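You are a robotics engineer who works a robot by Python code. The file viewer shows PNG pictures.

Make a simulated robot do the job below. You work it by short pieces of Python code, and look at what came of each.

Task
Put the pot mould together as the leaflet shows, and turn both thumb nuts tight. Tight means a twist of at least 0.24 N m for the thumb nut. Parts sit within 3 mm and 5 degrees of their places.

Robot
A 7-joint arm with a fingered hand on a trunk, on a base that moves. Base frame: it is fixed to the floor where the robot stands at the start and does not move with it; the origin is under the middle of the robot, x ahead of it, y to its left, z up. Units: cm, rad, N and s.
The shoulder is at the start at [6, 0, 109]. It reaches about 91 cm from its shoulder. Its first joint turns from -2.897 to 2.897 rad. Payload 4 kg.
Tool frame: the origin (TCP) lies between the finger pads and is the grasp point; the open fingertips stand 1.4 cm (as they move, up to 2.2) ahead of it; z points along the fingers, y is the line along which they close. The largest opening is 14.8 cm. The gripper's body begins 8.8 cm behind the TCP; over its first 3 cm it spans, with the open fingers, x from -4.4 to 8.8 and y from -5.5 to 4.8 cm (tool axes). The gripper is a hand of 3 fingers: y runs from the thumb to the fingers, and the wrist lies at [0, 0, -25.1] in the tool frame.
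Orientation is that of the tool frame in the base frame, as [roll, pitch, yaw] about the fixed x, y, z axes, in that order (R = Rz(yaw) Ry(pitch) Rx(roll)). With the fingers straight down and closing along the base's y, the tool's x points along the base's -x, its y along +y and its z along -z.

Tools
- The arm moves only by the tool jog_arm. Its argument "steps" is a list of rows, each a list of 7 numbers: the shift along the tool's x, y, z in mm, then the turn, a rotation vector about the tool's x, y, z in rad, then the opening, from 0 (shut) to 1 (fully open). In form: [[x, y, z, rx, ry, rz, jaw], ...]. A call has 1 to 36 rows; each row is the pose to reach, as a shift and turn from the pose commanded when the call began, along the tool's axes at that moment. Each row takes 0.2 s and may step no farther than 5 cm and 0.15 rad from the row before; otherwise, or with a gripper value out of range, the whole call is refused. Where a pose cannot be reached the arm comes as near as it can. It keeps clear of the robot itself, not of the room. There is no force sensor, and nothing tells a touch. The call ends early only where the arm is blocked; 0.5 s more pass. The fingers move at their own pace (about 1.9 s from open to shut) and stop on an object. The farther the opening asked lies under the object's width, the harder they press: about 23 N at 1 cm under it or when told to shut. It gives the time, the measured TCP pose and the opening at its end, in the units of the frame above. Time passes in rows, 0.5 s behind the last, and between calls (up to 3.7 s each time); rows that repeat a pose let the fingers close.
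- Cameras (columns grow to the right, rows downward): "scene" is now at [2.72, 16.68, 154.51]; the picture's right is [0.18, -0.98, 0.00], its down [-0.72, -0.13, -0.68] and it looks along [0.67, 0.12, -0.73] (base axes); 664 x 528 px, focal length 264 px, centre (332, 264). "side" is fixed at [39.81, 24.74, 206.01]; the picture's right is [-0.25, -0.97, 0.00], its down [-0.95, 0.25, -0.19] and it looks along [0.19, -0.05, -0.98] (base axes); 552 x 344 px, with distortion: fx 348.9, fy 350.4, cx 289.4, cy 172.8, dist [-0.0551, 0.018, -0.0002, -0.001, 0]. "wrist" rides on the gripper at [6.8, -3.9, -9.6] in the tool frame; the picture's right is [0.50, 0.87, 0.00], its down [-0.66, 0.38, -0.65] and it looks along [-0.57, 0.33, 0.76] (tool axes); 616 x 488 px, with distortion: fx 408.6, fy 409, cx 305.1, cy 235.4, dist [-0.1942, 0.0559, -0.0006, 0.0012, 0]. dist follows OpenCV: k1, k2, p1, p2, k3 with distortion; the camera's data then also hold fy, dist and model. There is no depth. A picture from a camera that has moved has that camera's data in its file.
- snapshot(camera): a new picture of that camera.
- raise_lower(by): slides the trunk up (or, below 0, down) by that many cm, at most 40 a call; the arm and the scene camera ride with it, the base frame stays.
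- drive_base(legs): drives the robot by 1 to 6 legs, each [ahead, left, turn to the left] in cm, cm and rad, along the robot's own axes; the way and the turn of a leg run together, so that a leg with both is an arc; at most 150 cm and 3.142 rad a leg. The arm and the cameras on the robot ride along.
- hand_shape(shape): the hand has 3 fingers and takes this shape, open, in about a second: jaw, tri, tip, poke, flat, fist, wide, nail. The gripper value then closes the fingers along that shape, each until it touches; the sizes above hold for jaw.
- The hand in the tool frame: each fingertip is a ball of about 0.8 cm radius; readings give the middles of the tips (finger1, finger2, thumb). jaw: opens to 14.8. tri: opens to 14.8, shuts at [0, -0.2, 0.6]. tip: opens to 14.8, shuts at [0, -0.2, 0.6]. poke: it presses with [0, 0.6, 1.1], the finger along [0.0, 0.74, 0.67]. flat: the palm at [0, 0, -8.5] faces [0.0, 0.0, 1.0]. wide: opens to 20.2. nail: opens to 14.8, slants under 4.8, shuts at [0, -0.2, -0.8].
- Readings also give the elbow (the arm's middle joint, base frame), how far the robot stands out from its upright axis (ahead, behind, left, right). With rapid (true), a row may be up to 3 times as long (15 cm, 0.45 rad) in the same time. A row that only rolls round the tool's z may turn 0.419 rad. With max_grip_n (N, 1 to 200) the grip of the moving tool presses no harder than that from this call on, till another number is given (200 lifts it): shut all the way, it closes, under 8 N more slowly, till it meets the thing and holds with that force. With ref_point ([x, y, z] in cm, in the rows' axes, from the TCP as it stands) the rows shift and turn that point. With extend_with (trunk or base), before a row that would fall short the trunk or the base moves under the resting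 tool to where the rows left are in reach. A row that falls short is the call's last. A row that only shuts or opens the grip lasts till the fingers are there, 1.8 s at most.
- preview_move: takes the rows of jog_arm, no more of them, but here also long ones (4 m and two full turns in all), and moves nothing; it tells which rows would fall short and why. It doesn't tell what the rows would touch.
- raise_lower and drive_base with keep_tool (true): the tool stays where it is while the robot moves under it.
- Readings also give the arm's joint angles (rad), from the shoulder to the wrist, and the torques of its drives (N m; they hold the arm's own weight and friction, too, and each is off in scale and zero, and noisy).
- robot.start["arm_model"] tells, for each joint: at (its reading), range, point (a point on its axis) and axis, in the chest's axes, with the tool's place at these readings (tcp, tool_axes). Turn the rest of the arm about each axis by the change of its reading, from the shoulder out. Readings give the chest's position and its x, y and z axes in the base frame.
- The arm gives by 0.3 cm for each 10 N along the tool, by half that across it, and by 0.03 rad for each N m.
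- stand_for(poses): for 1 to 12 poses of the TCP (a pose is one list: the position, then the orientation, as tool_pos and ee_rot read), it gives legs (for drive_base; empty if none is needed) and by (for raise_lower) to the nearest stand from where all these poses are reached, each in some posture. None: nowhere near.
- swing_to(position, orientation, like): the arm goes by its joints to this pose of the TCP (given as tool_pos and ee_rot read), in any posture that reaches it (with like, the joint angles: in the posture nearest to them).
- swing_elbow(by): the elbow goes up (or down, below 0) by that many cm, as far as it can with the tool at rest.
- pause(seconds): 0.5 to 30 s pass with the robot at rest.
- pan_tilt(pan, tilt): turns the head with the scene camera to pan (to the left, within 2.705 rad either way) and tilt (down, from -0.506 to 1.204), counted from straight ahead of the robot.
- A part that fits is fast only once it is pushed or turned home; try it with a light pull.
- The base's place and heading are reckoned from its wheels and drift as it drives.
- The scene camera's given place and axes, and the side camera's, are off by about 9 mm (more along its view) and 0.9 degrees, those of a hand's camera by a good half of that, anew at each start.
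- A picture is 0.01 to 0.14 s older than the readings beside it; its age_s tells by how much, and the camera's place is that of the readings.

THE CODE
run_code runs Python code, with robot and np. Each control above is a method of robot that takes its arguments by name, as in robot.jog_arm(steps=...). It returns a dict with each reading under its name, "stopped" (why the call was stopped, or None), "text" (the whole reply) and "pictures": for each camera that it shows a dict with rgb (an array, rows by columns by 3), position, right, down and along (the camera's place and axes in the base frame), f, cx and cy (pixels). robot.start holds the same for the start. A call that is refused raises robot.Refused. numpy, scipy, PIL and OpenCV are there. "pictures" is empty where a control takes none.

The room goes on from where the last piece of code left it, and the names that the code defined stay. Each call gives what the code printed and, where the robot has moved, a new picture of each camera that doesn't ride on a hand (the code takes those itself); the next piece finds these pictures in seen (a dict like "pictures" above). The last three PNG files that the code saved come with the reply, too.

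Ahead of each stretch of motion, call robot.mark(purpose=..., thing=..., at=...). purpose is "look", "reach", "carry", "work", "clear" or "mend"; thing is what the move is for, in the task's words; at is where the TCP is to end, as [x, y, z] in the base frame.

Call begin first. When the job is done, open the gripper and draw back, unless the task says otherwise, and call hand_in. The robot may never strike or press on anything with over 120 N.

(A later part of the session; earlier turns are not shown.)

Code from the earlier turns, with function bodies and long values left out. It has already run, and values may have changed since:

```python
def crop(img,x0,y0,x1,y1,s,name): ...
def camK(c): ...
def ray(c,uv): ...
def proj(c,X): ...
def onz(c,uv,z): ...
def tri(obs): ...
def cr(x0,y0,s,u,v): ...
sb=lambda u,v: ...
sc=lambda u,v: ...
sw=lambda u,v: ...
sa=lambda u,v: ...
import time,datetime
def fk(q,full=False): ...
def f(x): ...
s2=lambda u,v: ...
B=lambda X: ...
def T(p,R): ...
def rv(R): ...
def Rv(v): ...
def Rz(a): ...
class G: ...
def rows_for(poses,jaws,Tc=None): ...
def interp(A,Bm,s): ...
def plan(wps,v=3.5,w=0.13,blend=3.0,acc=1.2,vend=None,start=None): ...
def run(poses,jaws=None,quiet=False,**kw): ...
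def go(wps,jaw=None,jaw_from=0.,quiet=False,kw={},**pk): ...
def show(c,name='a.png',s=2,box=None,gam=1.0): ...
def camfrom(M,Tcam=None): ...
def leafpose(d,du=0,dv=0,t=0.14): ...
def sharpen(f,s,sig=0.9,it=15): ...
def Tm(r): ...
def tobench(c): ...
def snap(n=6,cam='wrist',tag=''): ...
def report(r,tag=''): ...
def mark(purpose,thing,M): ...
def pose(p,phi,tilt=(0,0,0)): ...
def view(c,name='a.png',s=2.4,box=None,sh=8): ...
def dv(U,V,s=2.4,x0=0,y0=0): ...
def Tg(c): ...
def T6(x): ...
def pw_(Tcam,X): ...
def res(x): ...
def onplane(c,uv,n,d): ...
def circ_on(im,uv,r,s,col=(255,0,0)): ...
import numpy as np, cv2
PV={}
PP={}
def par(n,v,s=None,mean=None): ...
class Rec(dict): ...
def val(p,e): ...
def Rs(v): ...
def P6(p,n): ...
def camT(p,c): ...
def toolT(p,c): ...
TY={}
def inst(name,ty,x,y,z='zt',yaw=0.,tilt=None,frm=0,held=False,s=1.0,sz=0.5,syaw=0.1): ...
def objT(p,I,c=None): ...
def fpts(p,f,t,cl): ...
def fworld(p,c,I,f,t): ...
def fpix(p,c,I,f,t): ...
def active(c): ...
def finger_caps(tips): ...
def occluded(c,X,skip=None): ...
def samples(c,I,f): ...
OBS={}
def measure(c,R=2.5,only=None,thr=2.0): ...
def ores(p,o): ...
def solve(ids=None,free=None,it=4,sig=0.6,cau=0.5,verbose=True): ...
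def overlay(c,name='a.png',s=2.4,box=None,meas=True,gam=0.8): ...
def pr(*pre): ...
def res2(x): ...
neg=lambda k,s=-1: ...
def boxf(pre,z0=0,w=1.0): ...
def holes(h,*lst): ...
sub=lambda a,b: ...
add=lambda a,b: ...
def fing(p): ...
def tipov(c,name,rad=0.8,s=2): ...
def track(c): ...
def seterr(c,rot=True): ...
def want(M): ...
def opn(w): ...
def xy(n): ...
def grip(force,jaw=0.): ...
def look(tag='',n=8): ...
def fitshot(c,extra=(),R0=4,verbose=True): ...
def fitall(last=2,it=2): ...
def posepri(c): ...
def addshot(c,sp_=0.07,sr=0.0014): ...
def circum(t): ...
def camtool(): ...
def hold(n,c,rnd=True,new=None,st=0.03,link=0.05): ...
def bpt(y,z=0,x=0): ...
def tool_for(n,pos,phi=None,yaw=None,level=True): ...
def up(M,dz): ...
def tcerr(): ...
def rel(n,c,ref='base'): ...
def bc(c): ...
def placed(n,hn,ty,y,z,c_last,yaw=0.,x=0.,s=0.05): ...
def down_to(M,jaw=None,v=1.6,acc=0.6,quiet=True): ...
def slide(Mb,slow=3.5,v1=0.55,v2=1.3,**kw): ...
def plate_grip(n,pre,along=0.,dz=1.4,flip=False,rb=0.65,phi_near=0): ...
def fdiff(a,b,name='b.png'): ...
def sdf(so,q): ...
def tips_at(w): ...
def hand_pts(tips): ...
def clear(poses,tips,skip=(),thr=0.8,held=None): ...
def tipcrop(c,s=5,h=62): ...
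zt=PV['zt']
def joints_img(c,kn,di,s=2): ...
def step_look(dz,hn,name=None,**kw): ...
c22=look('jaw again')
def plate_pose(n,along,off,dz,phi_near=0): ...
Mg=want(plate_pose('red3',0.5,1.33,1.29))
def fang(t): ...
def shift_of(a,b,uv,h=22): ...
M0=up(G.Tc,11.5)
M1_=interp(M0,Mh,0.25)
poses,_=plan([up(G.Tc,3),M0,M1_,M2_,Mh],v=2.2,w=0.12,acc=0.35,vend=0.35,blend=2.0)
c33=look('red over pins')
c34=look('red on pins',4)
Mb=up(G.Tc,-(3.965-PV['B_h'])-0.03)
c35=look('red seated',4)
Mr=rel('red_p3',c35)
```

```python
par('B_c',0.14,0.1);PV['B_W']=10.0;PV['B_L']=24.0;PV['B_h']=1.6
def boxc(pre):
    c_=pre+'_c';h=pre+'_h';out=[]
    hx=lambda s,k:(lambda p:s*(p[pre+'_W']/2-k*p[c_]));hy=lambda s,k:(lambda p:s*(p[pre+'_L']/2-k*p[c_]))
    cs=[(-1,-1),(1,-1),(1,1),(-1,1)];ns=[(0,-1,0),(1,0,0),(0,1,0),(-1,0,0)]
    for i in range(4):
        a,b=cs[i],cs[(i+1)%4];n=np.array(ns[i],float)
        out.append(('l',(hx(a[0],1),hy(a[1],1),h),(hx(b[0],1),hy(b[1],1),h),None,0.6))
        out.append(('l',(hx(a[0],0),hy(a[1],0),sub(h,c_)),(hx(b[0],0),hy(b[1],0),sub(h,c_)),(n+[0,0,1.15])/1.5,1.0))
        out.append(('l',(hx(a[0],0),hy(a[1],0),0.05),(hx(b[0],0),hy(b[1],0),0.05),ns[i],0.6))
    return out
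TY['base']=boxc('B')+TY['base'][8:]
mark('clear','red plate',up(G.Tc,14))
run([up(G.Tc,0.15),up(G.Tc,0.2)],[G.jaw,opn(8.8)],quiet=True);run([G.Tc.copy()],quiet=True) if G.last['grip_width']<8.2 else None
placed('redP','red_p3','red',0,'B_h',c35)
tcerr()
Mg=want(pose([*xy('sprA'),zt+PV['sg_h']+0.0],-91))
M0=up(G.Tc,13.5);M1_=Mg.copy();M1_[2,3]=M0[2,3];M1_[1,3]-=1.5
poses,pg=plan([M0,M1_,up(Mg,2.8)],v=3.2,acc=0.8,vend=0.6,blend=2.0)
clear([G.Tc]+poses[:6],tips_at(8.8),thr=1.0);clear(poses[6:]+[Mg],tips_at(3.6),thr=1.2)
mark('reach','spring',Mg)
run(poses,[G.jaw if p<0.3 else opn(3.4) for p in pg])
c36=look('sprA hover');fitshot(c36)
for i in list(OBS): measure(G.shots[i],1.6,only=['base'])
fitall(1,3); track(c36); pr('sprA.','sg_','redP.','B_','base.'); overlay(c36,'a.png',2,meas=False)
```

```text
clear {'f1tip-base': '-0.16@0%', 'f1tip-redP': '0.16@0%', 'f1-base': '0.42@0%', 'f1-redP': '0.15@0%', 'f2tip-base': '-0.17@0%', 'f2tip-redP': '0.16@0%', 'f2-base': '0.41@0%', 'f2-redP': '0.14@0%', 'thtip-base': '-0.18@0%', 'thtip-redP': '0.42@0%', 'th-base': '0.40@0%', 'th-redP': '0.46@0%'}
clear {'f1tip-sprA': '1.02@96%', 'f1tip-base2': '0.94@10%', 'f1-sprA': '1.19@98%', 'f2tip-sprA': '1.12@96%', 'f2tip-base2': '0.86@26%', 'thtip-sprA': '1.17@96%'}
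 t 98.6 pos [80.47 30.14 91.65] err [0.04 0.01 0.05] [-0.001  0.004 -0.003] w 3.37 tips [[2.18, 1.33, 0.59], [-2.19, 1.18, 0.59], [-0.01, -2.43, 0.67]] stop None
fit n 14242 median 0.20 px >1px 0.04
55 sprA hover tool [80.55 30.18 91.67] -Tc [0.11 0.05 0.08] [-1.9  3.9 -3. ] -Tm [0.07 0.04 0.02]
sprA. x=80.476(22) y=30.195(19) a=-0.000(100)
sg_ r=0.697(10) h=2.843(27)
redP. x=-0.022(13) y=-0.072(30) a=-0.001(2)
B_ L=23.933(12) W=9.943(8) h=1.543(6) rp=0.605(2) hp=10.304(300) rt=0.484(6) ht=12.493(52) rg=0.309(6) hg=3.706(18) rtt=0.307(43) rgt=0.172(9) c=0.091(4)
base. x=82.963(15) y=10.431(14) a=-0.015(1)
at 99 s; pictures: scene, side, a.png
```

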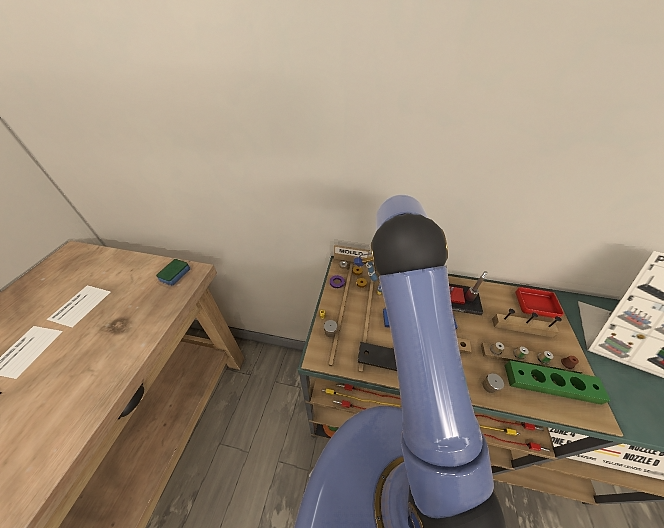

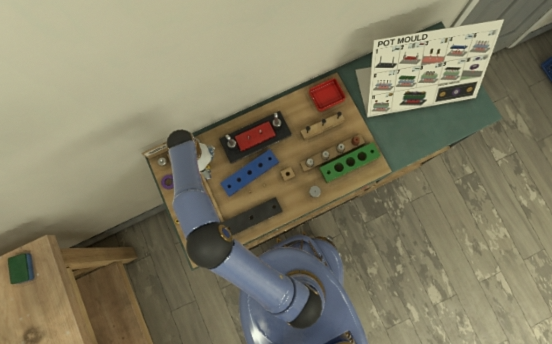

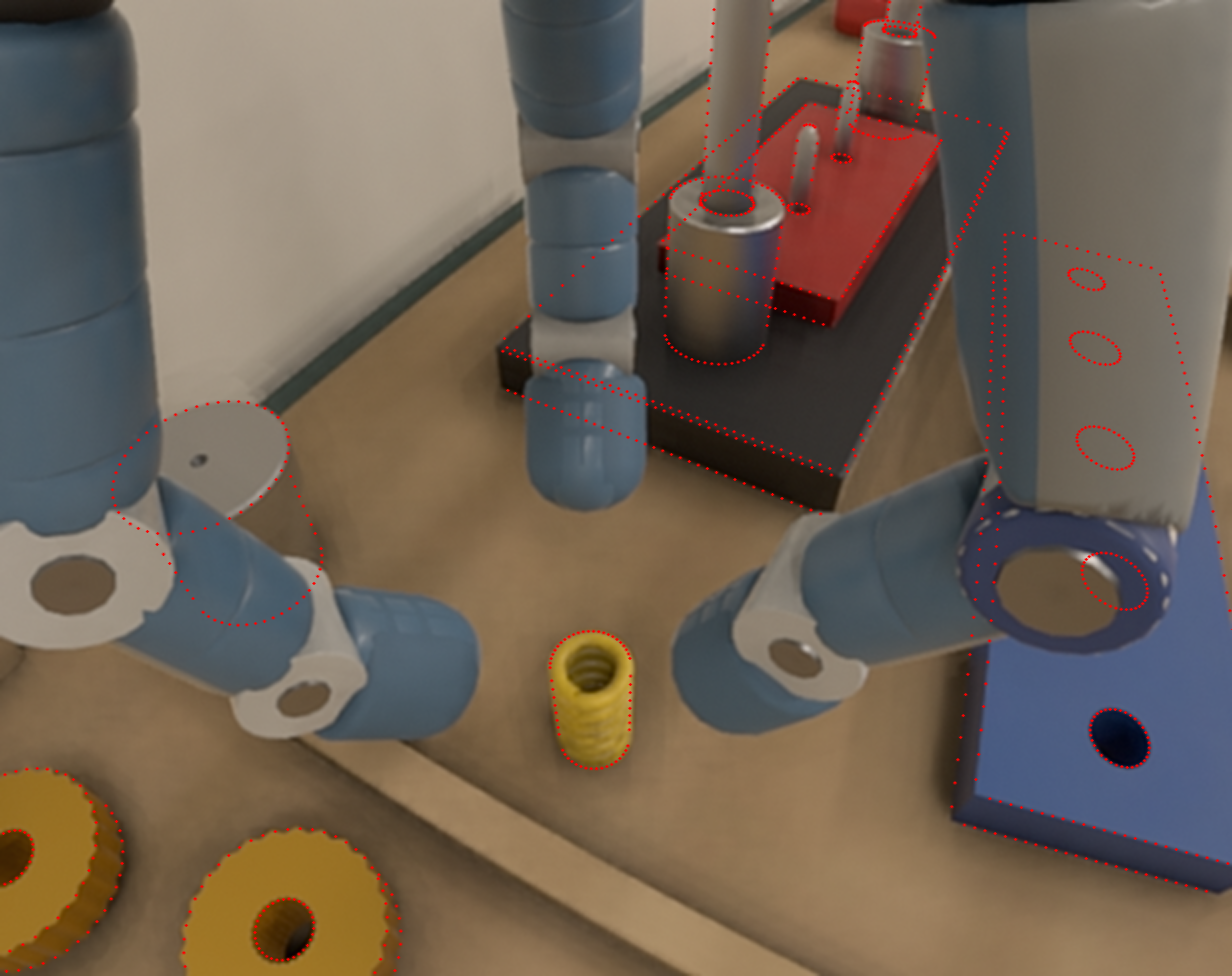

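```python
par('sg_ri',0.42,0.1);TY['spring'].append(('c',0,0,'sg_h','sg_ri','all',0.5))
def pick_down(n,c,phi,h,force,wait=3,yoff=0.08,jaw=0.,v=1.2):
    seterr(c,False)
    Mg=want(pose([*xy(n),PV['zt']+h],phi)@T([0,-yoff,0],np.eye(3)))
    ps,_=plan([Mg],v=v,acc=0.5,vend=0.35)
    run(ps+[Mg]*(1+wait),[G.jaw]*len(ps)+[jaw]*(1+wait),max_grip_n=force)
    c=look(n+' grip');J=hold(n,c,st=0.06);fitshot(c,[J['name']]);pr(J['name']+'.');return c
c37=pick_down('sprA',c36,-91,2.65,5)
overlay(c37,'a.png',4,(180,200,430,420),meas=False)
```

```text
t 101.8 pos [80.43 30.21 88.78] err [0.14 0.07 0.17] [-0.001  0.002 -0.003] w 1.01 tips [[1.23, 0.65, 0.61], [-1.2, 0.62, 0.54], [-0.04, -1.35, 0.54]] stop None
sprA_h. x=0.071(55) y=-0.015(55) z=-2.665(39) a=1.598(100) tx=0.003(22) ty=-0.039(21)
at 102 s; pictures: scene, side, a.png
```

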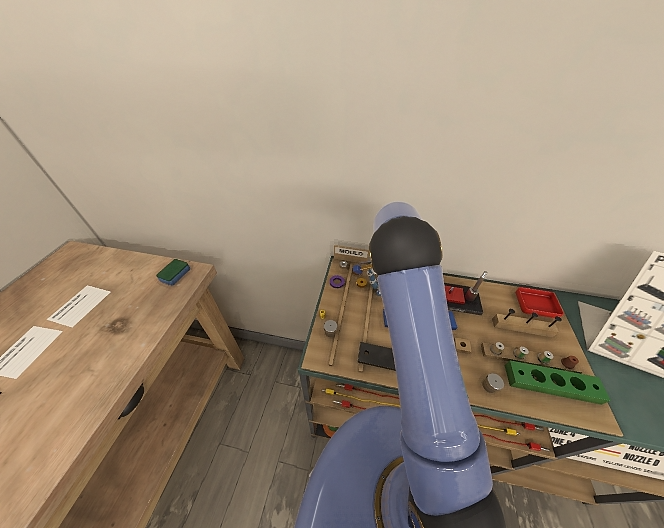

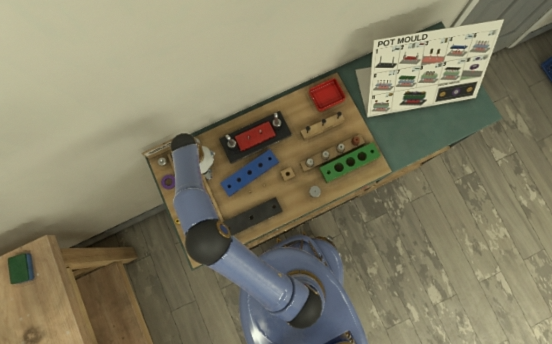

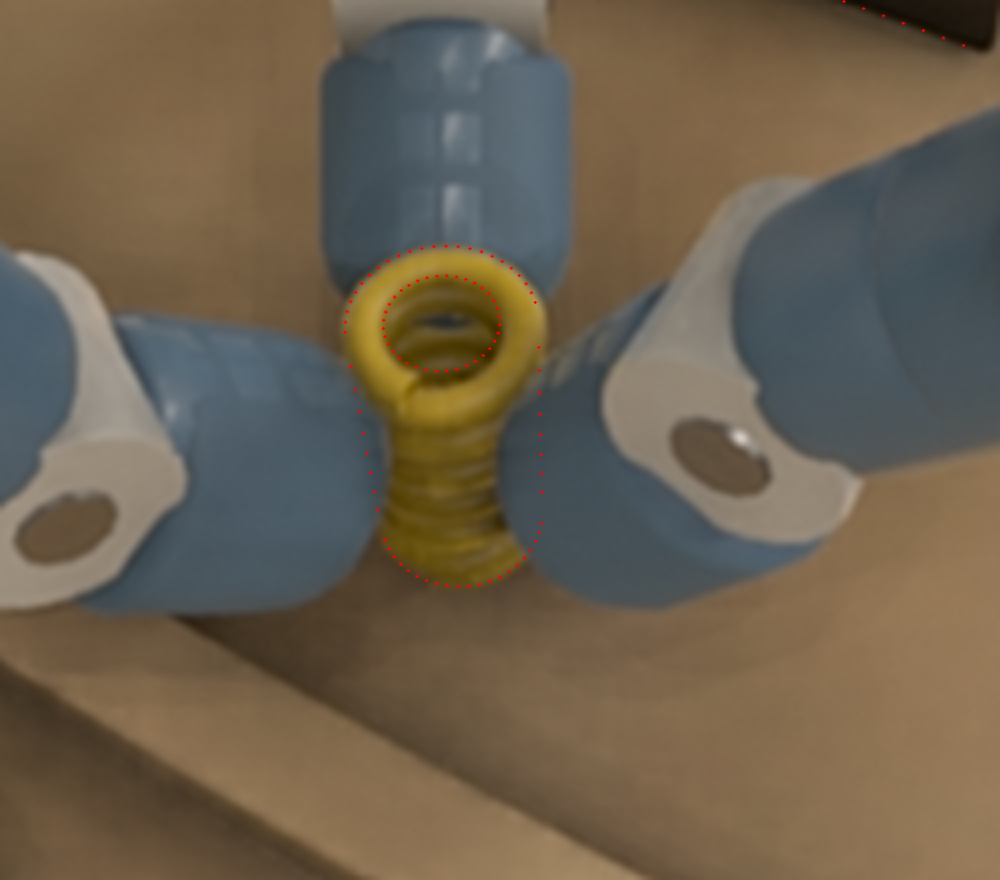

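```python
def carry(hn,Mh,zc,thing,lift=4,via=(),v=3.2,acc=0.8,chk=1.0,skip=(),blend=2.0,dry=False,pull=1.5):
    M0=G.Tc.copy();M0[2,3]=max(zc-3,M0[2,3]+lift);d=Mh[:3,3]-G.Tc[:3,3];d[2]=0;L=np.linalg.norm(d)
    M1=interp(G.Tc,Mh,min(0.3,4/L));M1[2,3]=zc
    M2=Mh.copy();M2[2,3]=zc;M2[:3,3]-=d/L*pull
    M3=Mh.copy();M3[2,3]=min(zc-2,Mh[2,3]+3)
    wps=[M0,M1,*via,M2]+([M3] if M3[2,3]>Mh[2,3]+0.5 else [])+[Mh]
    poses,_=plan(wps,v=v,acc=acc,vend=0.4,blend=blend)
    clear(poses[1:],G.last['fingertips'],held=hn,thr=chk,skip=skip)
    if dry: return poses
    mark('carry',thing,Mh);run(poses)
def relook(hn,new,tag='',full=True,rnd=True,st=0.06):
    c=look(tag or new);hold(hn,c,rnd=rnd,new=new,st=st);fitshot(c,[new])
    if full: fitall(1,2)
    track(c);pr(new+'.');rel(new,c);return c
tcerr();zpin=PV['B_h']+PV['B_hg']
Mh=want(tool_for('sprA_h',bpt(PV['F'],zpin+0.7),phi=-91,level=False))
carry('sprA_h',Mh,zt+18.5,'spring',dry=True)
```

```text
clear {'HELD-base5': '0.70@99%'}
at 102 s; pictures: none, as the robot has not moved
```

```python
carry('sprA_h',Mh,zt+18.5,'spring')
c38=relook('sprA_h','sprA_h2');overlay(c38,'a.png',2,meas=False);overlay(c38,'b.png',5,(200,230,400,450),meas=False)
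```

```text
clear {'HELD-base5': '0.70@99%'}
 t 105.7 pos [82.92 12.66 94.74] err [-0.03 -0.04  0.14] [-0.001  0.002 -0.005] w 1.11 tips [[1.09, 0.74, 0.54], [-1.2, 0.62, 0.54], [-0.04, -1.35, 0.54]] stop None
fit n 15072 median 0.20 px >1px 0.05
57 sprA_h2 tool [83.02 12.72 94.69] -Tc [0.08 0.01 0.09] [-2.6  2.6 -3.4] -Tm [ 0.1   0.06 -0.05]
sprA_h2. x=-0.007(36) y=0.040(37) z=-2.625(86) a=1.602(100) tx=0.022(14) ty=0.005(13)
sprA_h2 in base [0.074 2.282 6.028] rot [ 0.002 -0.02 ] yaw 0.0248
at 106 s; pictures: scene, side, a.png, b.png
```

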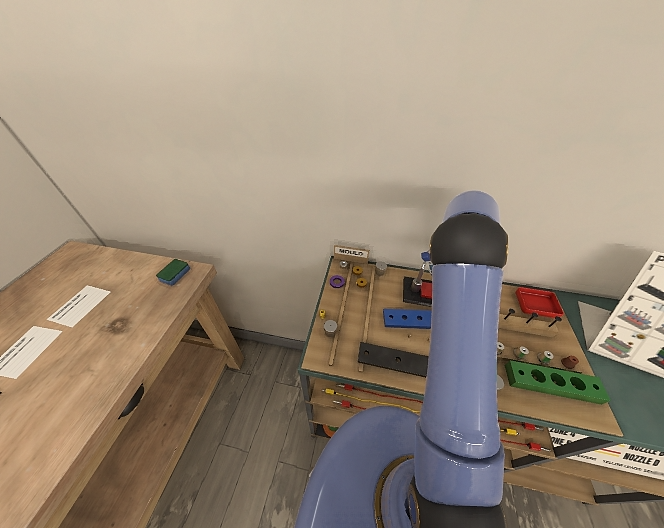

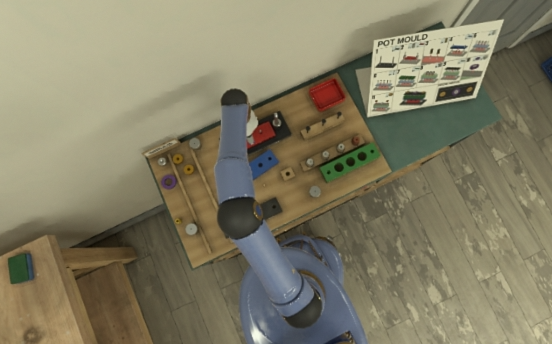

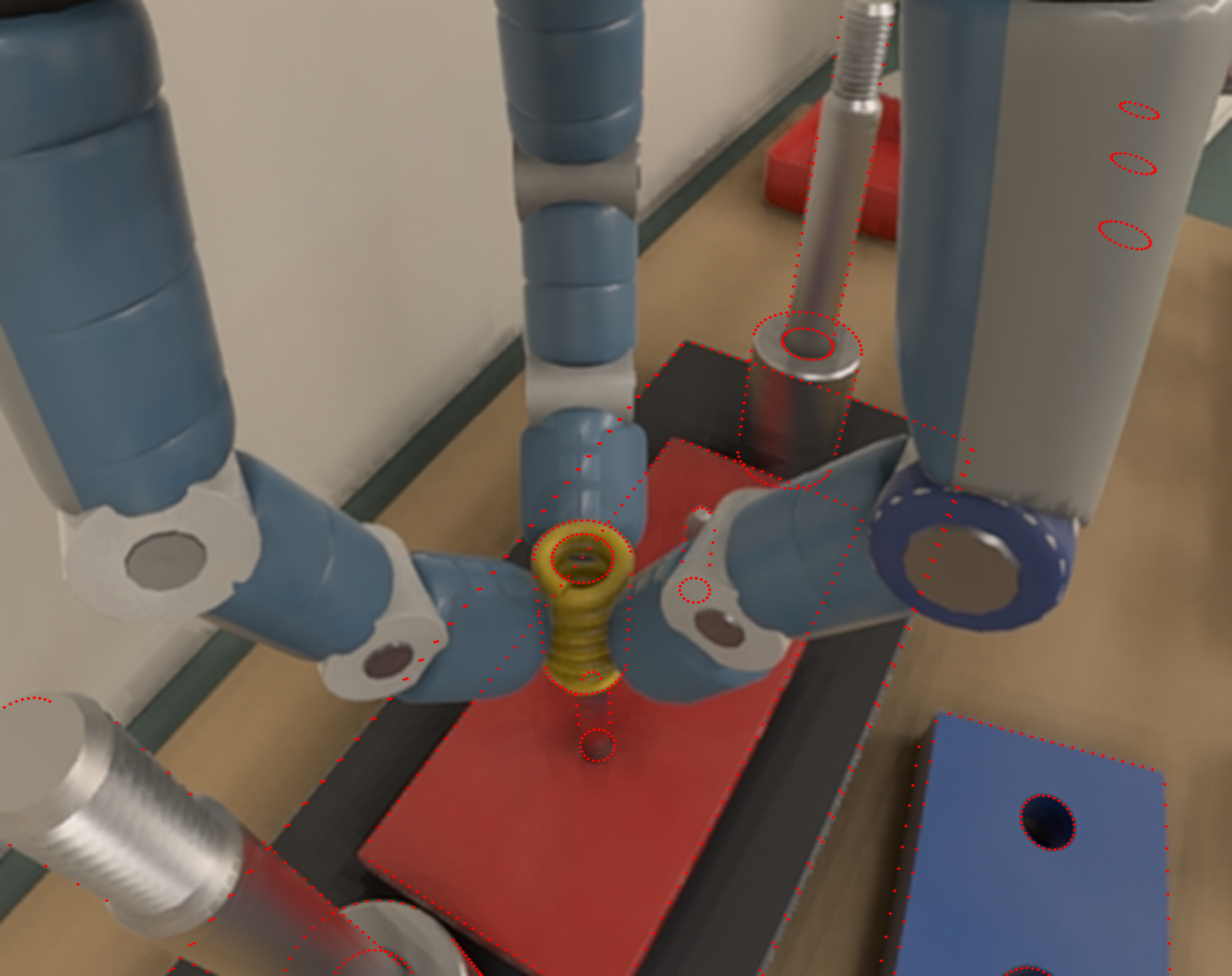

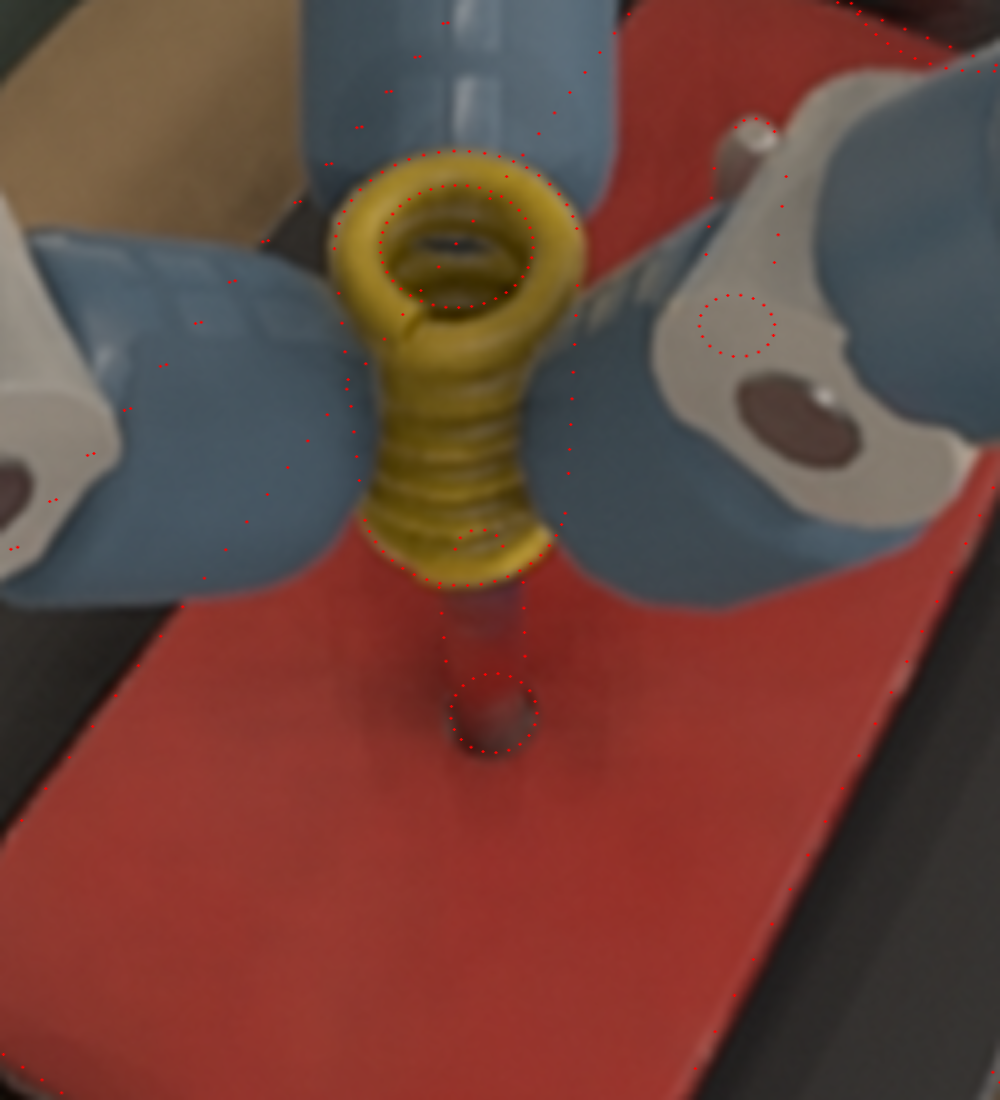

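```python
def insert(hn,c,y,z,phi=None,yaw=None,level=False,first=0.35,v1=0.4,slow=1.8,v2=0.9,x=0.,chk=0.6,skip=()):
    seterr(c)
    Mb=want(tool_for(hn,bpt(y,z,x),phi=phi,yaw=yaw,level=level));Ma=Mb.copy();Ma[2,3]=G.Tc[2,3]-first
    clear([Ma,Mb],G.last['fingertips'],thr=chk,skip=skip)
    L=Ma[2,3]-Mb[2,3];st=[];s=0
    while s<L-1e-6:
        v=min(v1 if s<slow else min(v2,st[-1]+0.3),max(0.2,np.sqrt(2*0.25*(L-s))-0.12));st.append(v);s+=v
    ss=np.cumsum(st)/sum(st)
    return run([Ma]+[interp(Ma,Mb,q) for q in ss])
zred=1.6+PV['rd_h']
insert('sprA_h2',c38,PV['F'],zred+0.03,phi=-91)
c39=relook('sprA_h2','sprA_h3',full=False);print(G.last['joint torques']);overlay(c39,'a.png',3,(150,150,450,450),meas=False)
```

```text
clear {'f1tip-base5': '0.13@71%', 'f1-base5': '0.37@86%', 'f2tip-base5': '0.21@71%', 'f2-base5': '0.45@86%', 'thtip-base5': '0.36@71%', 'th-base5': '0.60@86%'}
 t 107.9 pos [82.93 12.7  91.18] err [0.06 0.03 0.06] [-0.004 -0.003  0.002] w 1.15 tips [[1.09, 0.74, 0.54], [-1.02, 0.7, 0.57], [-0.04, -1.35, 0.54]] stop None
58 sprA_h3 tool [82.99 12.77 91.19] -Tc [0.12 0.1  0.07] [-3.5 -3.4  1.3] -Tm [0.06 0.07 0.01]
sprA_h3. x=-0.005(35) y=0.004(36) z=-2.487(60) a=1.601(100) tx=0.024(14) ty=-0.028(12)
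sprA_h3 in base [0.023 2.339 2.663] rot [-0.028 -0.03 ] yaw 0.0324
[-0.17, -12.17, -1.84, -7.91, 0.04, 0.06, -0.11]
at 108 s; pictures: scene, side, a.png
```

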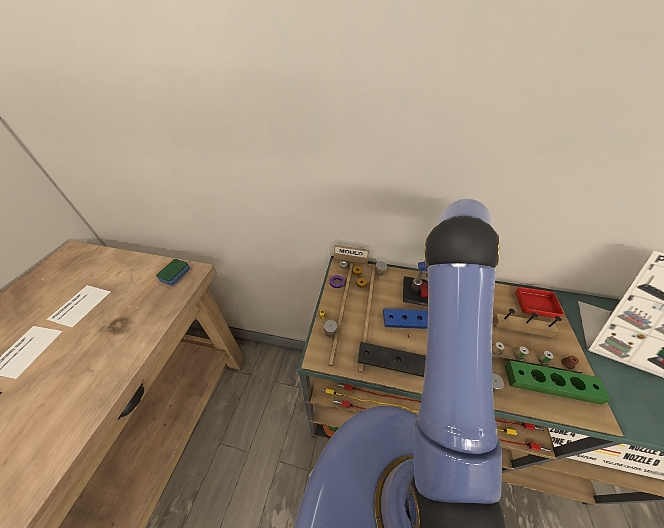

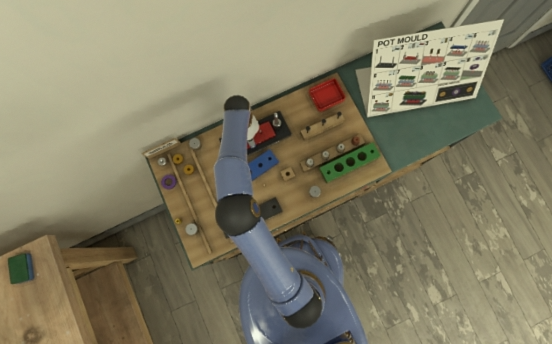

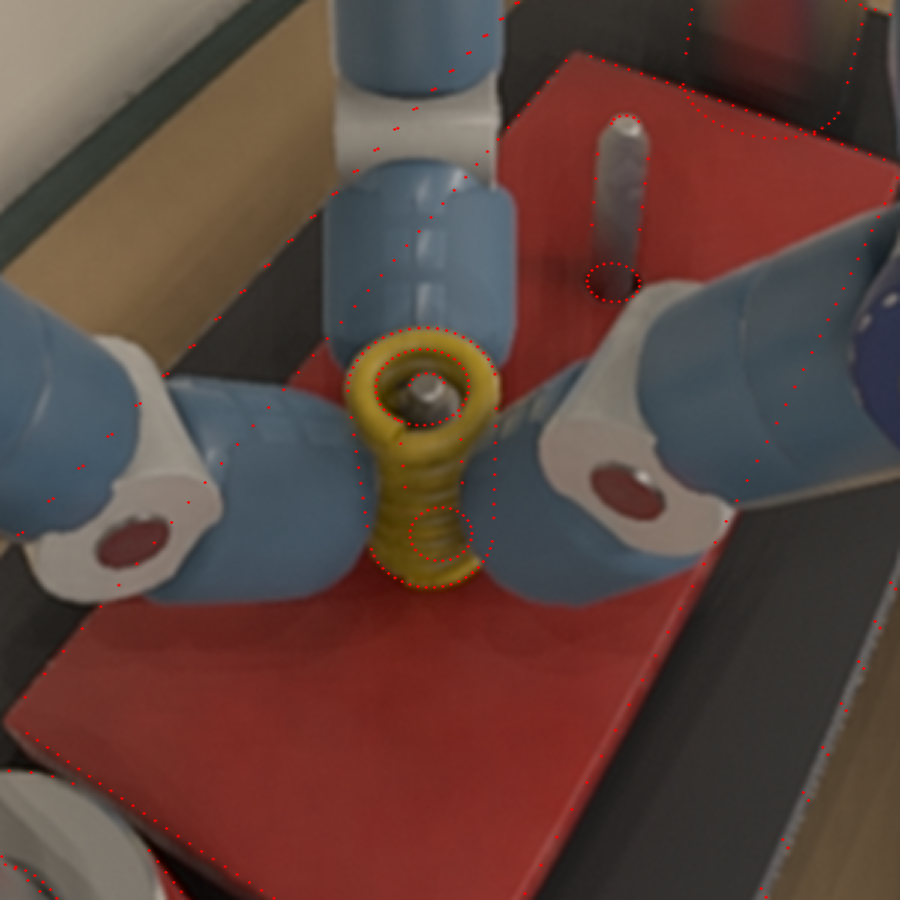

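```python
def release(w,thing,soft=None):
    mark('clear',thing,up(G.Tc,4))
    if soft: run([G.Tc.copy()]*2,[opn(soft),opn(w)],quiet=True)
    else: run([G.Tc.copy()],[opn(w)],quiet=True)
def reach(Mg,zc,w,thing,hover=2.8,pull=1.5,chk=1.0,skip=(),dry=False,jf=0.5,v=3.4,blend=2.0,via=(),w0=None):
    d=Mg[:3,3]-G.Tc[:3,3];d[2]=0;L=np.linalg.norm(d)
    M0=G.Tc.copy();M0[2,3]=max(zc-2,M0[2,3]+2);M1=interp(G.Tc,Mg,min(0.3,3/L));M1[2,3]=zc
    M2=Mg.copy();M2[:3,3]-=d/L*pull;M2[2,3]=max(min(zc,Mg[2,3]+hover+9),Mg[2,3]+hover+1) if L>25 else zc
    wps=[M0,M1,*via,M2,up(Mg,hover+min(2,(M2[2,3]-Mg[2,3]-hover)/2)),up(Mg,hover)]
    poses,pg=plan(wps,v=v,acc=0.8,vend=0.6,blend=blend);k=int((pg<jf).sum())
    clear([G.Tc]+poses[:k+1],tips_at(w0 or G.jaw*14.8),thr=chk,skip=skip);clear(poses[k:]+[Mg],tips_at(w),thr=chk,skip=skip)
    if dry: return
    mark('reach',thing,Mg);run(poses,[G.jaw if p<jf else opn(w) for p in pg])
release(2.8,'spring')
placed('sprL','sprA_h3','spring',PV['F'],zred+0.05,c39,s=0.08)
tcerr()
Mg=want(pose([*xy('sprB'),zt+2.7],-108))
reach(Mg,zt+17,3.2,'spring')
c40=look('sprB hover');fitshot(c40);fitall(1,2);track(c40);pr('sprB.');overlay(c40,'a.png',2,meas=False)
```

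```text
clear {'f1tip-sprL': '0.62@0%', 'f1-sprL': '0.80@0%', 'f2tip-sprL': '0.66@0%', 'f2-sprL': '0.84@0%', 'thtip-sprL': '0.81@7%', 'th-sprL': '1.00@0%'}
clear {'f1tip-sprB': '0.81@98%', 'f1-sprB': '0.99@99%', 'f2tip-sprB': '0.94@98%', 'thtip-sprB': '0.94@98%'}
 t 113.7 pos [67.53 46.37 91.54] err [-0.04  0.04  0.11] [-0.    -0.005 -0.002] w 3.09 tips [[2.05, 1.18, 0.66], [-2.05, 1.2, 0.61], [-0.03, -2.44, 0.62]] stop None
fit n 15808 median 0.20 px >1px 0.05
59 sprB hover tool [67.65 46.41 91.52] -Tc [0.08 0.09 0.09] [-0.8 -3.8 -0.4] -Tm [ 0.12  0.04 -0.02]
sprB. x=67.614(26) y=46.387(28) a=-0.000(100)
at 114 s; pictures: scene, side, a.png
```

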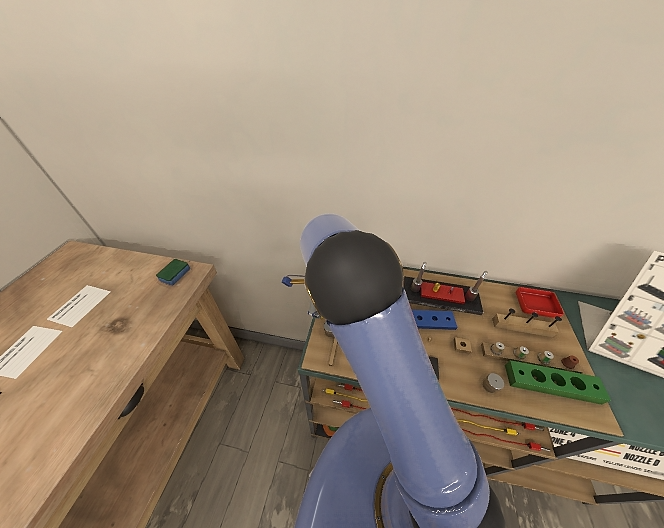

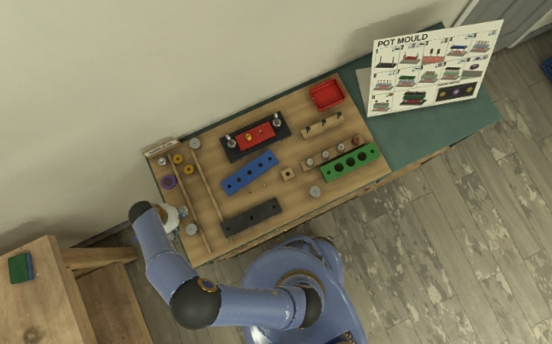

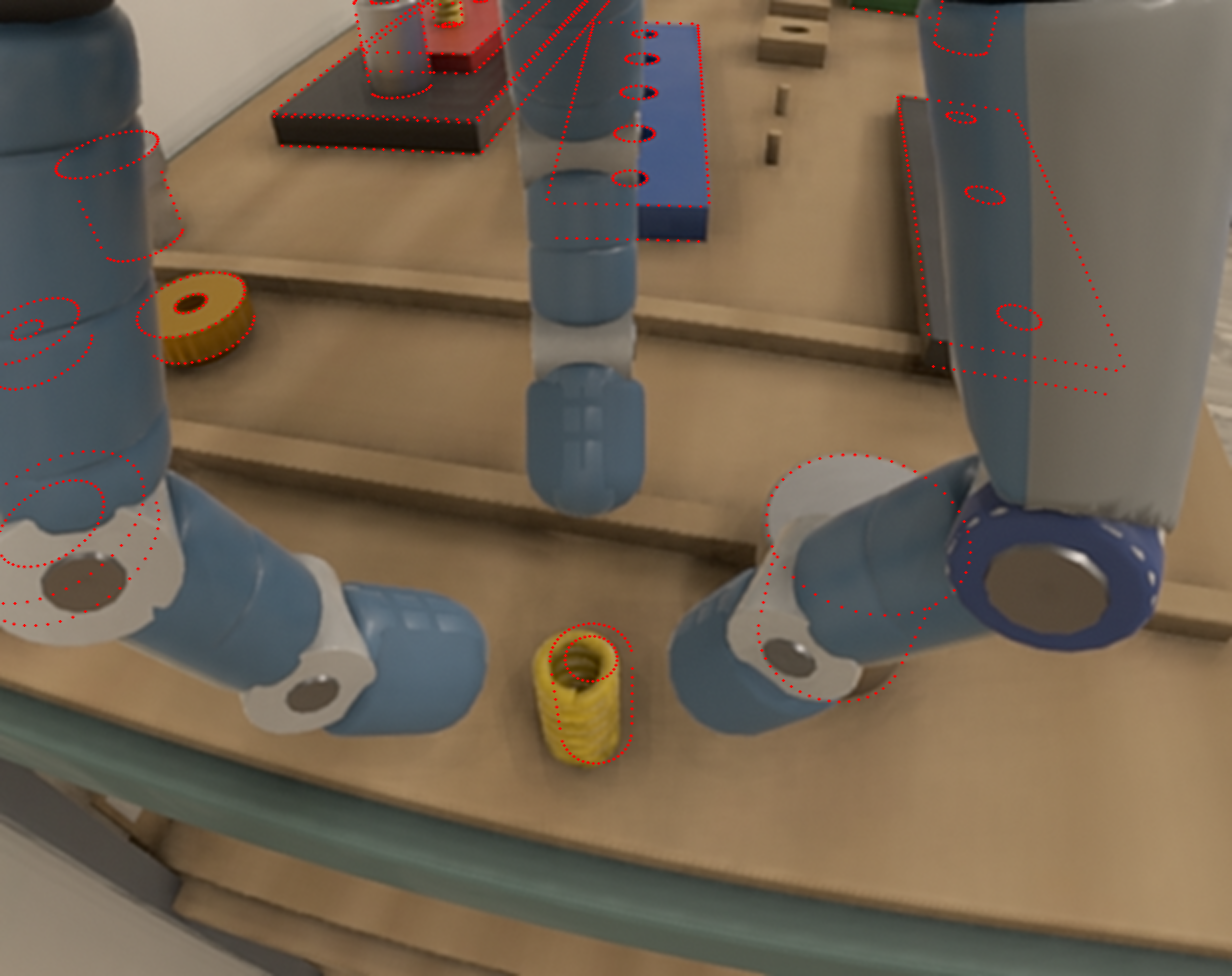

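```python
def reseat(n,c,U,V,h,s=2):
    X=onz(bc(c),dv(U,V,s),PV['zt']+h);PV[n+'.x'],PV[n+'.y']=X[:2];PP[n+'.x']=(X[0],1);PP[n+'.y']=(X[1],1)
    for R_ in(3,2):
        for i in list(OBS): measure(G.shots[i],R_,only=[n])
        solve(free=lambda k:k.startswith(n+'.'),it=2,verbose=False)
    pr(n+'.')
reseat('sprB',c40,576,660,2.85);overlay(c40,'a.png',4,(200,270,400,420),meas=False)
```

```text
sprB. x=67.837(8) y=46.568(10) a=-0.000(100)
at 114 s; pictures: a.png
```

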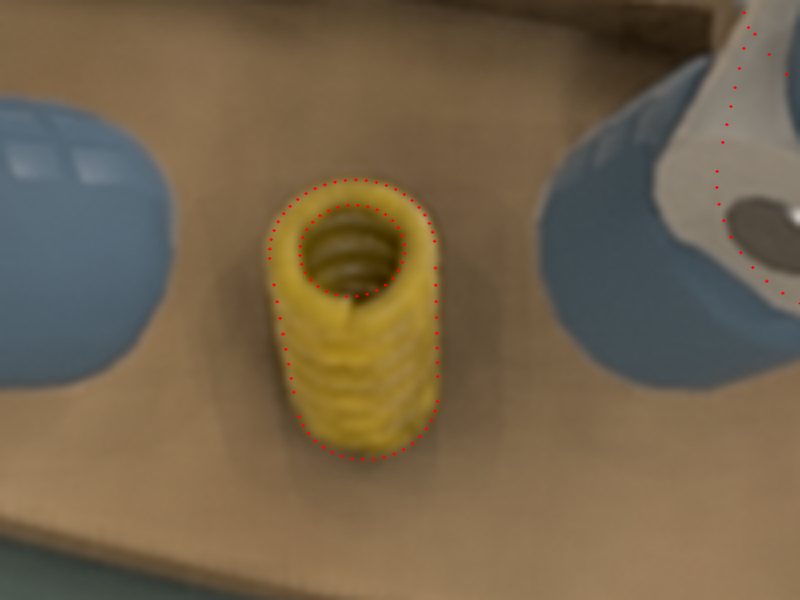

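```python
c41=pick_down('sprB',c40,-108,2.65,5,yoff=0.04);view(c41,'a.png',3,(180,200,430,420))
assert 0.7<G.last['grip_width']<1.6
tcerr()
Mh=want(tool_for('sprB_h',bpt(-PV['F'],zpin+0.7),phi=-91,level=False))
carry('sprB_h',Mh,zt+18.3,'spring')
c42=relook('sprB_h','sprB_h2');overlay(c42,'b.png',2,meas=False)
```

```text
t 116.7 pos [67.85 46.59 88.56] err [ 0.14  0.09 -0.04] [-0.    -0.005 -0.002] w 1.05 tips [[1.27, 0.72, 0.57], [-1.07, 0.59, 0.6], [-0.06, -1.24, 0.63]] stop None
sprB_h. x=-0.006(44) y=0.079(54) z=-2.505(39) a=1.885(100) tx=-0.039(21) ty=-0.049(16)
clear {'HELD-base6': '0.67@99%'}
 t 122.1 pos [82.89  8.21 94.45] err [0.12 0.09 0.01] [ 0.001 -0.003 -0.003] w 0.98 tips [[1.28, 0.65, 0.59], [-1.25, 0.61, 0.63], [-0.06, -1.24, 0.63]] stop None
fit n 16409 median 0.21 px >1px 0.05
61 sprB_h2 tool [82.81  8.21 94.51] -Tc [0.04 0.09 0.07] [ 1.1 -2.1 -2.9] -Tm [-0.08 -0.    0.06]
sprB_h2. x=0.013(43) y=0.097(50) z=-2.528(82) a=1.885(100) tx=-0.036(20) ty=-0.039(15)
sprB_h2 in base [ 0.007 -2.246  5.928] rot [-0.038  0.034] yaw 0.3073
at 122 s; pictures: scene, side, a.png, b.png
```

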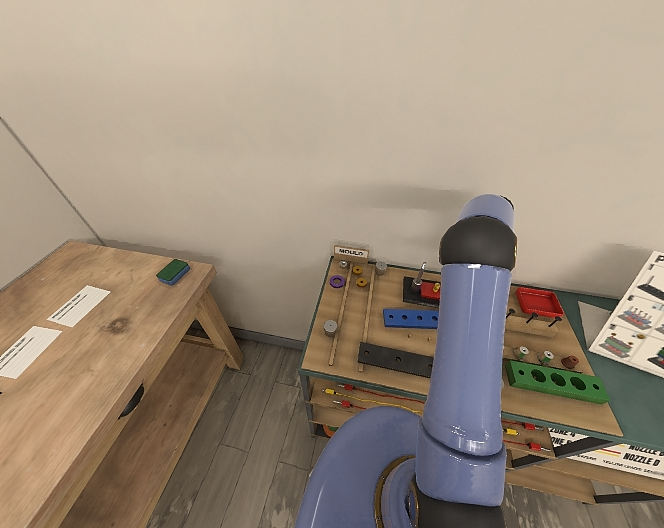

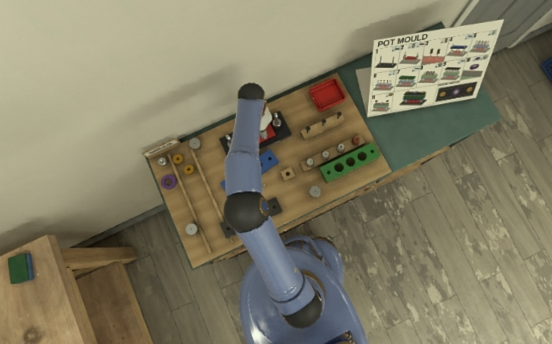

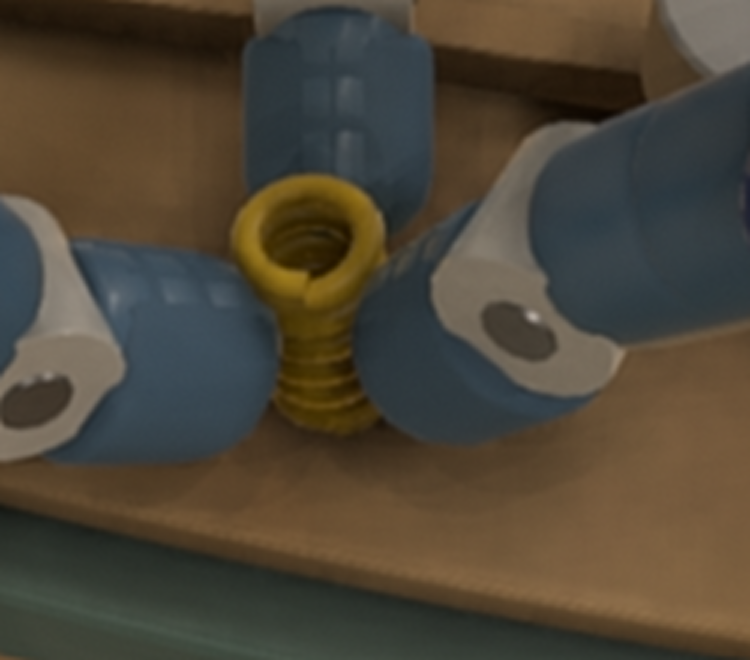

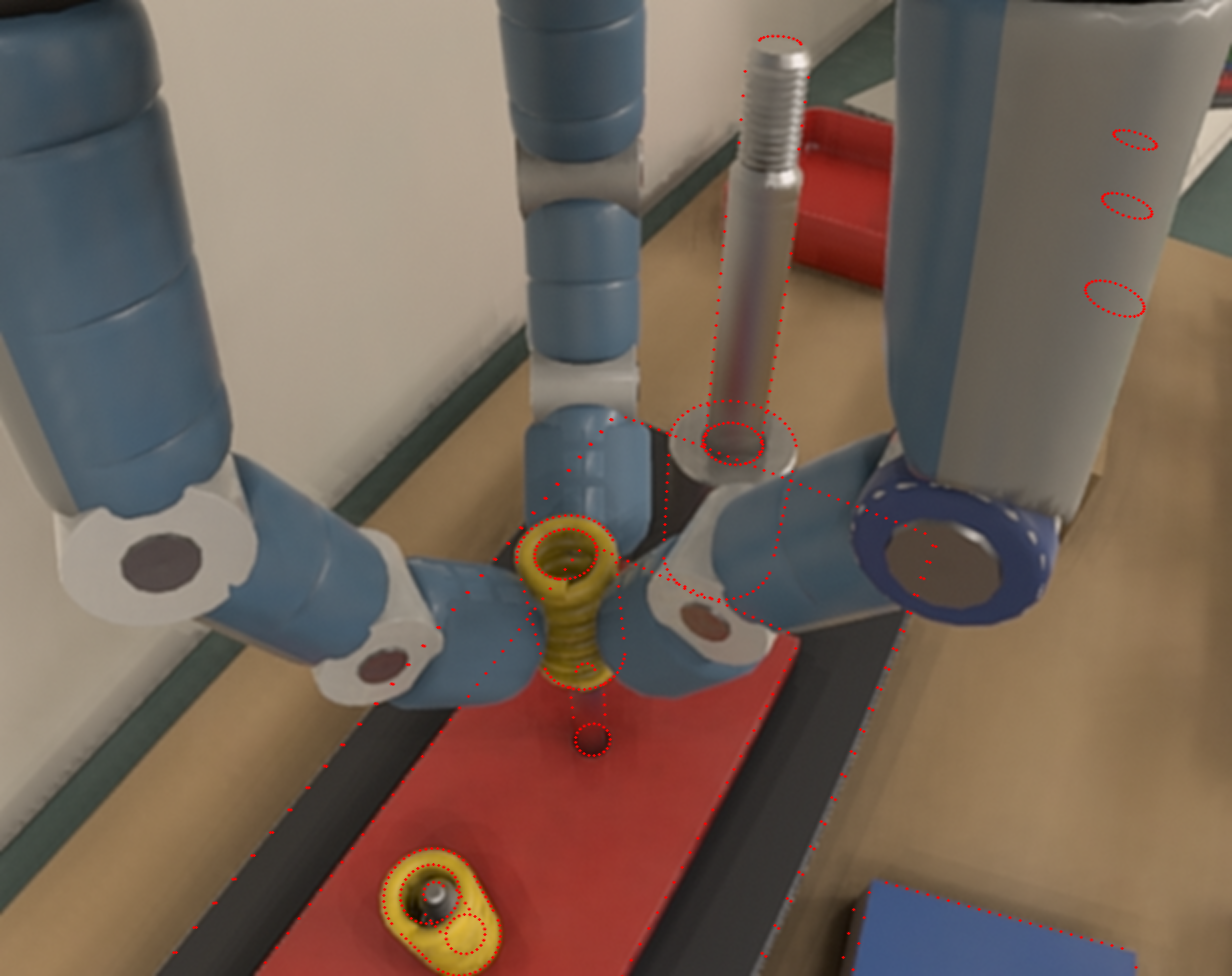

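```python
insert('sprB_h2',c42,-PV['F']-0.04,zred+0.05,phi=-91,x=-0.03,chk=0.1)
c43=relook('sprB_h2','sprB_h3',full=False);print(G.last['joint torques']);overlay(c43,'a.png',3,(150,150,450,450),meas=False)
pr('blue.','bl_')
```

```text
clear {}
 t 124.1 pos [82.83  8.2  91.19] err [0.09 0.13 0.11] [ 0.002 -0.005 -0.006] w 0.99 tips [[1.28, 0.65, 0.59], [-1.25, 0.61, 0.63], [-0.06, -1.24, 0.63]] stop None
62 sprB_h3 tool [82.82  8.12 91.15] -Tc [0.08 0.04 0.07] [ 1.5 -4.  -5.7] -Tm [-0.01 -0.09 -0.04]
sprB_h3. x=0.026(42) y=0.113(45) z=-2.507(56) a=1.884(100) tx=-0.030(18) ty=-0.047(14)
sprB_h3 in base [ 0.03  -2.351  2.59 ] rot [-0.046  0.029] yaw 0.3067
[-0.22, -12.81, -2.22, -7.65, -0.04, -0.15, -0.1]
blue. x=72.257(13) y=17.799(12) a=0.151(1)
bl_ L=21.011(10) W=5.618(6) h=1.365(6) r1=0.625(2) r2=0.798(4)
at 124 s; pictures: scene, side, a.png
```

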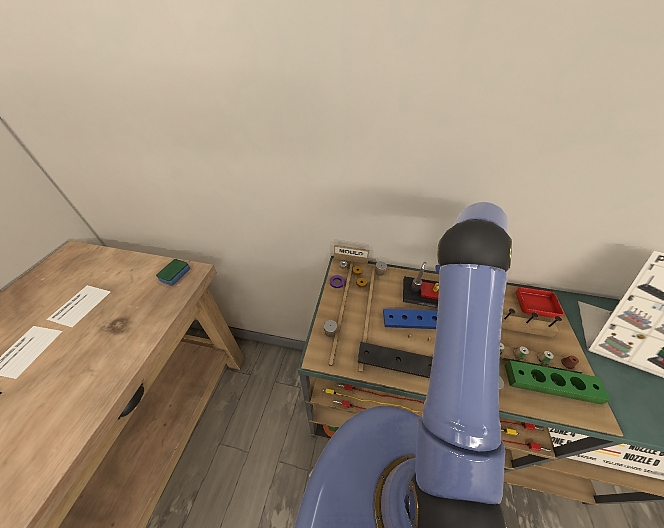

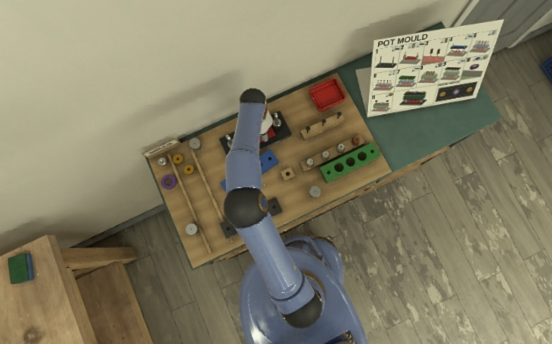

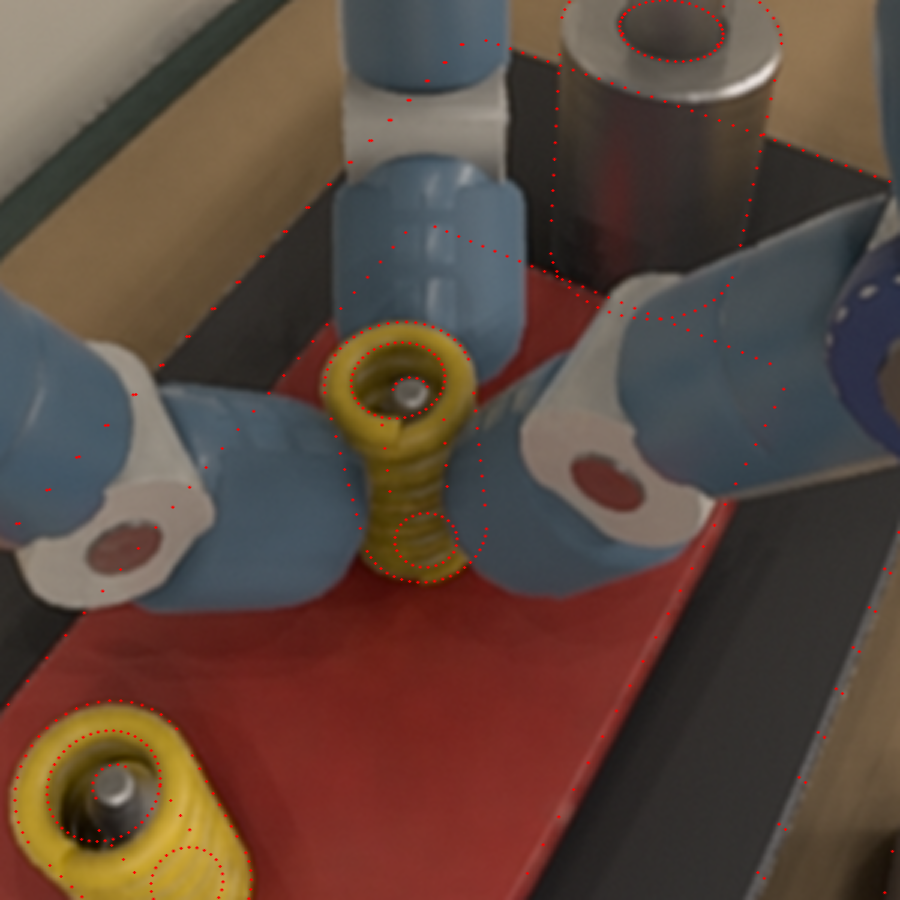

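```python
release(2.8,'spring')
placed('sprR','sprB_h3','spring',-PV['F'],zred+0.05,c43,s=0.08)
tcerr()
Mg=want(plate_pose('blue',0,1.2,1.45,phi_near=-90))
M0=up(G.Tc,4.0);M1_=interp(G.Tc,Mg,0.1);M1_[:3,3]=[77.5,9.3,zt+10];M2_=up(Mg,6.5);M2_[1,3]-=1
poses,pg=plan([M0,M1_,M2_,up(Mg,2.5)],v=2.4,acc=0.7,vend=0.5,blend=1.5);k=int((pg<1.9).sum())
clear([G.Tc]+poses[:k+1],tips_at(2.8),thr=1.2);clear(poses[k:]+[Mg],tips_at(9.2),thr=1.0);print(k,len(poses))
```

```text
clear {'f1tip-base6': '0.91@0%', 'f1tip-redP': '1.13@0%', 'f1tip-sprR': '0.51@0%', 'f1-base6': '1.10@0%', 'f1-sprL': '0.86@0%', 'f1-sprR': '0.69@0%', 'f2tip-base6': '1.11@0%', 'f2tip-redP': '1.13@0%', 'f2tip-sprR': '0.71@0%', 'f2-base3': '1.14@42%', 'f2-base4': '0.61@47%', 'f2-sprR': '0.90@0%', 'thtip-redP': '1.14@0%', 'thtip-sprR': '0.86@5%', 'th-sprR': '1.05@0%', 'body-base4': '1.19@0%'}
clear {'f1tip-blue': '0.22@92%', 'f1tip-table': '-0.01@96%', 'f1-blue': '0.10@96%', 'f1-table': '0.57@96%', 'f2tip-blue': '0.22@92%', 'f2tip-base': '0.46@92%', 'f2tip-table': '-0.01@96%', 'f2-blue': '0.10@96%', 'f2-base': '0.18@96%', 'f2-table': '0.57@96%', 'thtip-blue': '0.66@92%', 'thtip-table': '-0.01@96%', 'th-blue': '0.59@96%', 'th-table': '0.57@96%'}
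5 13
at 125 s; pictures: scene, side
```

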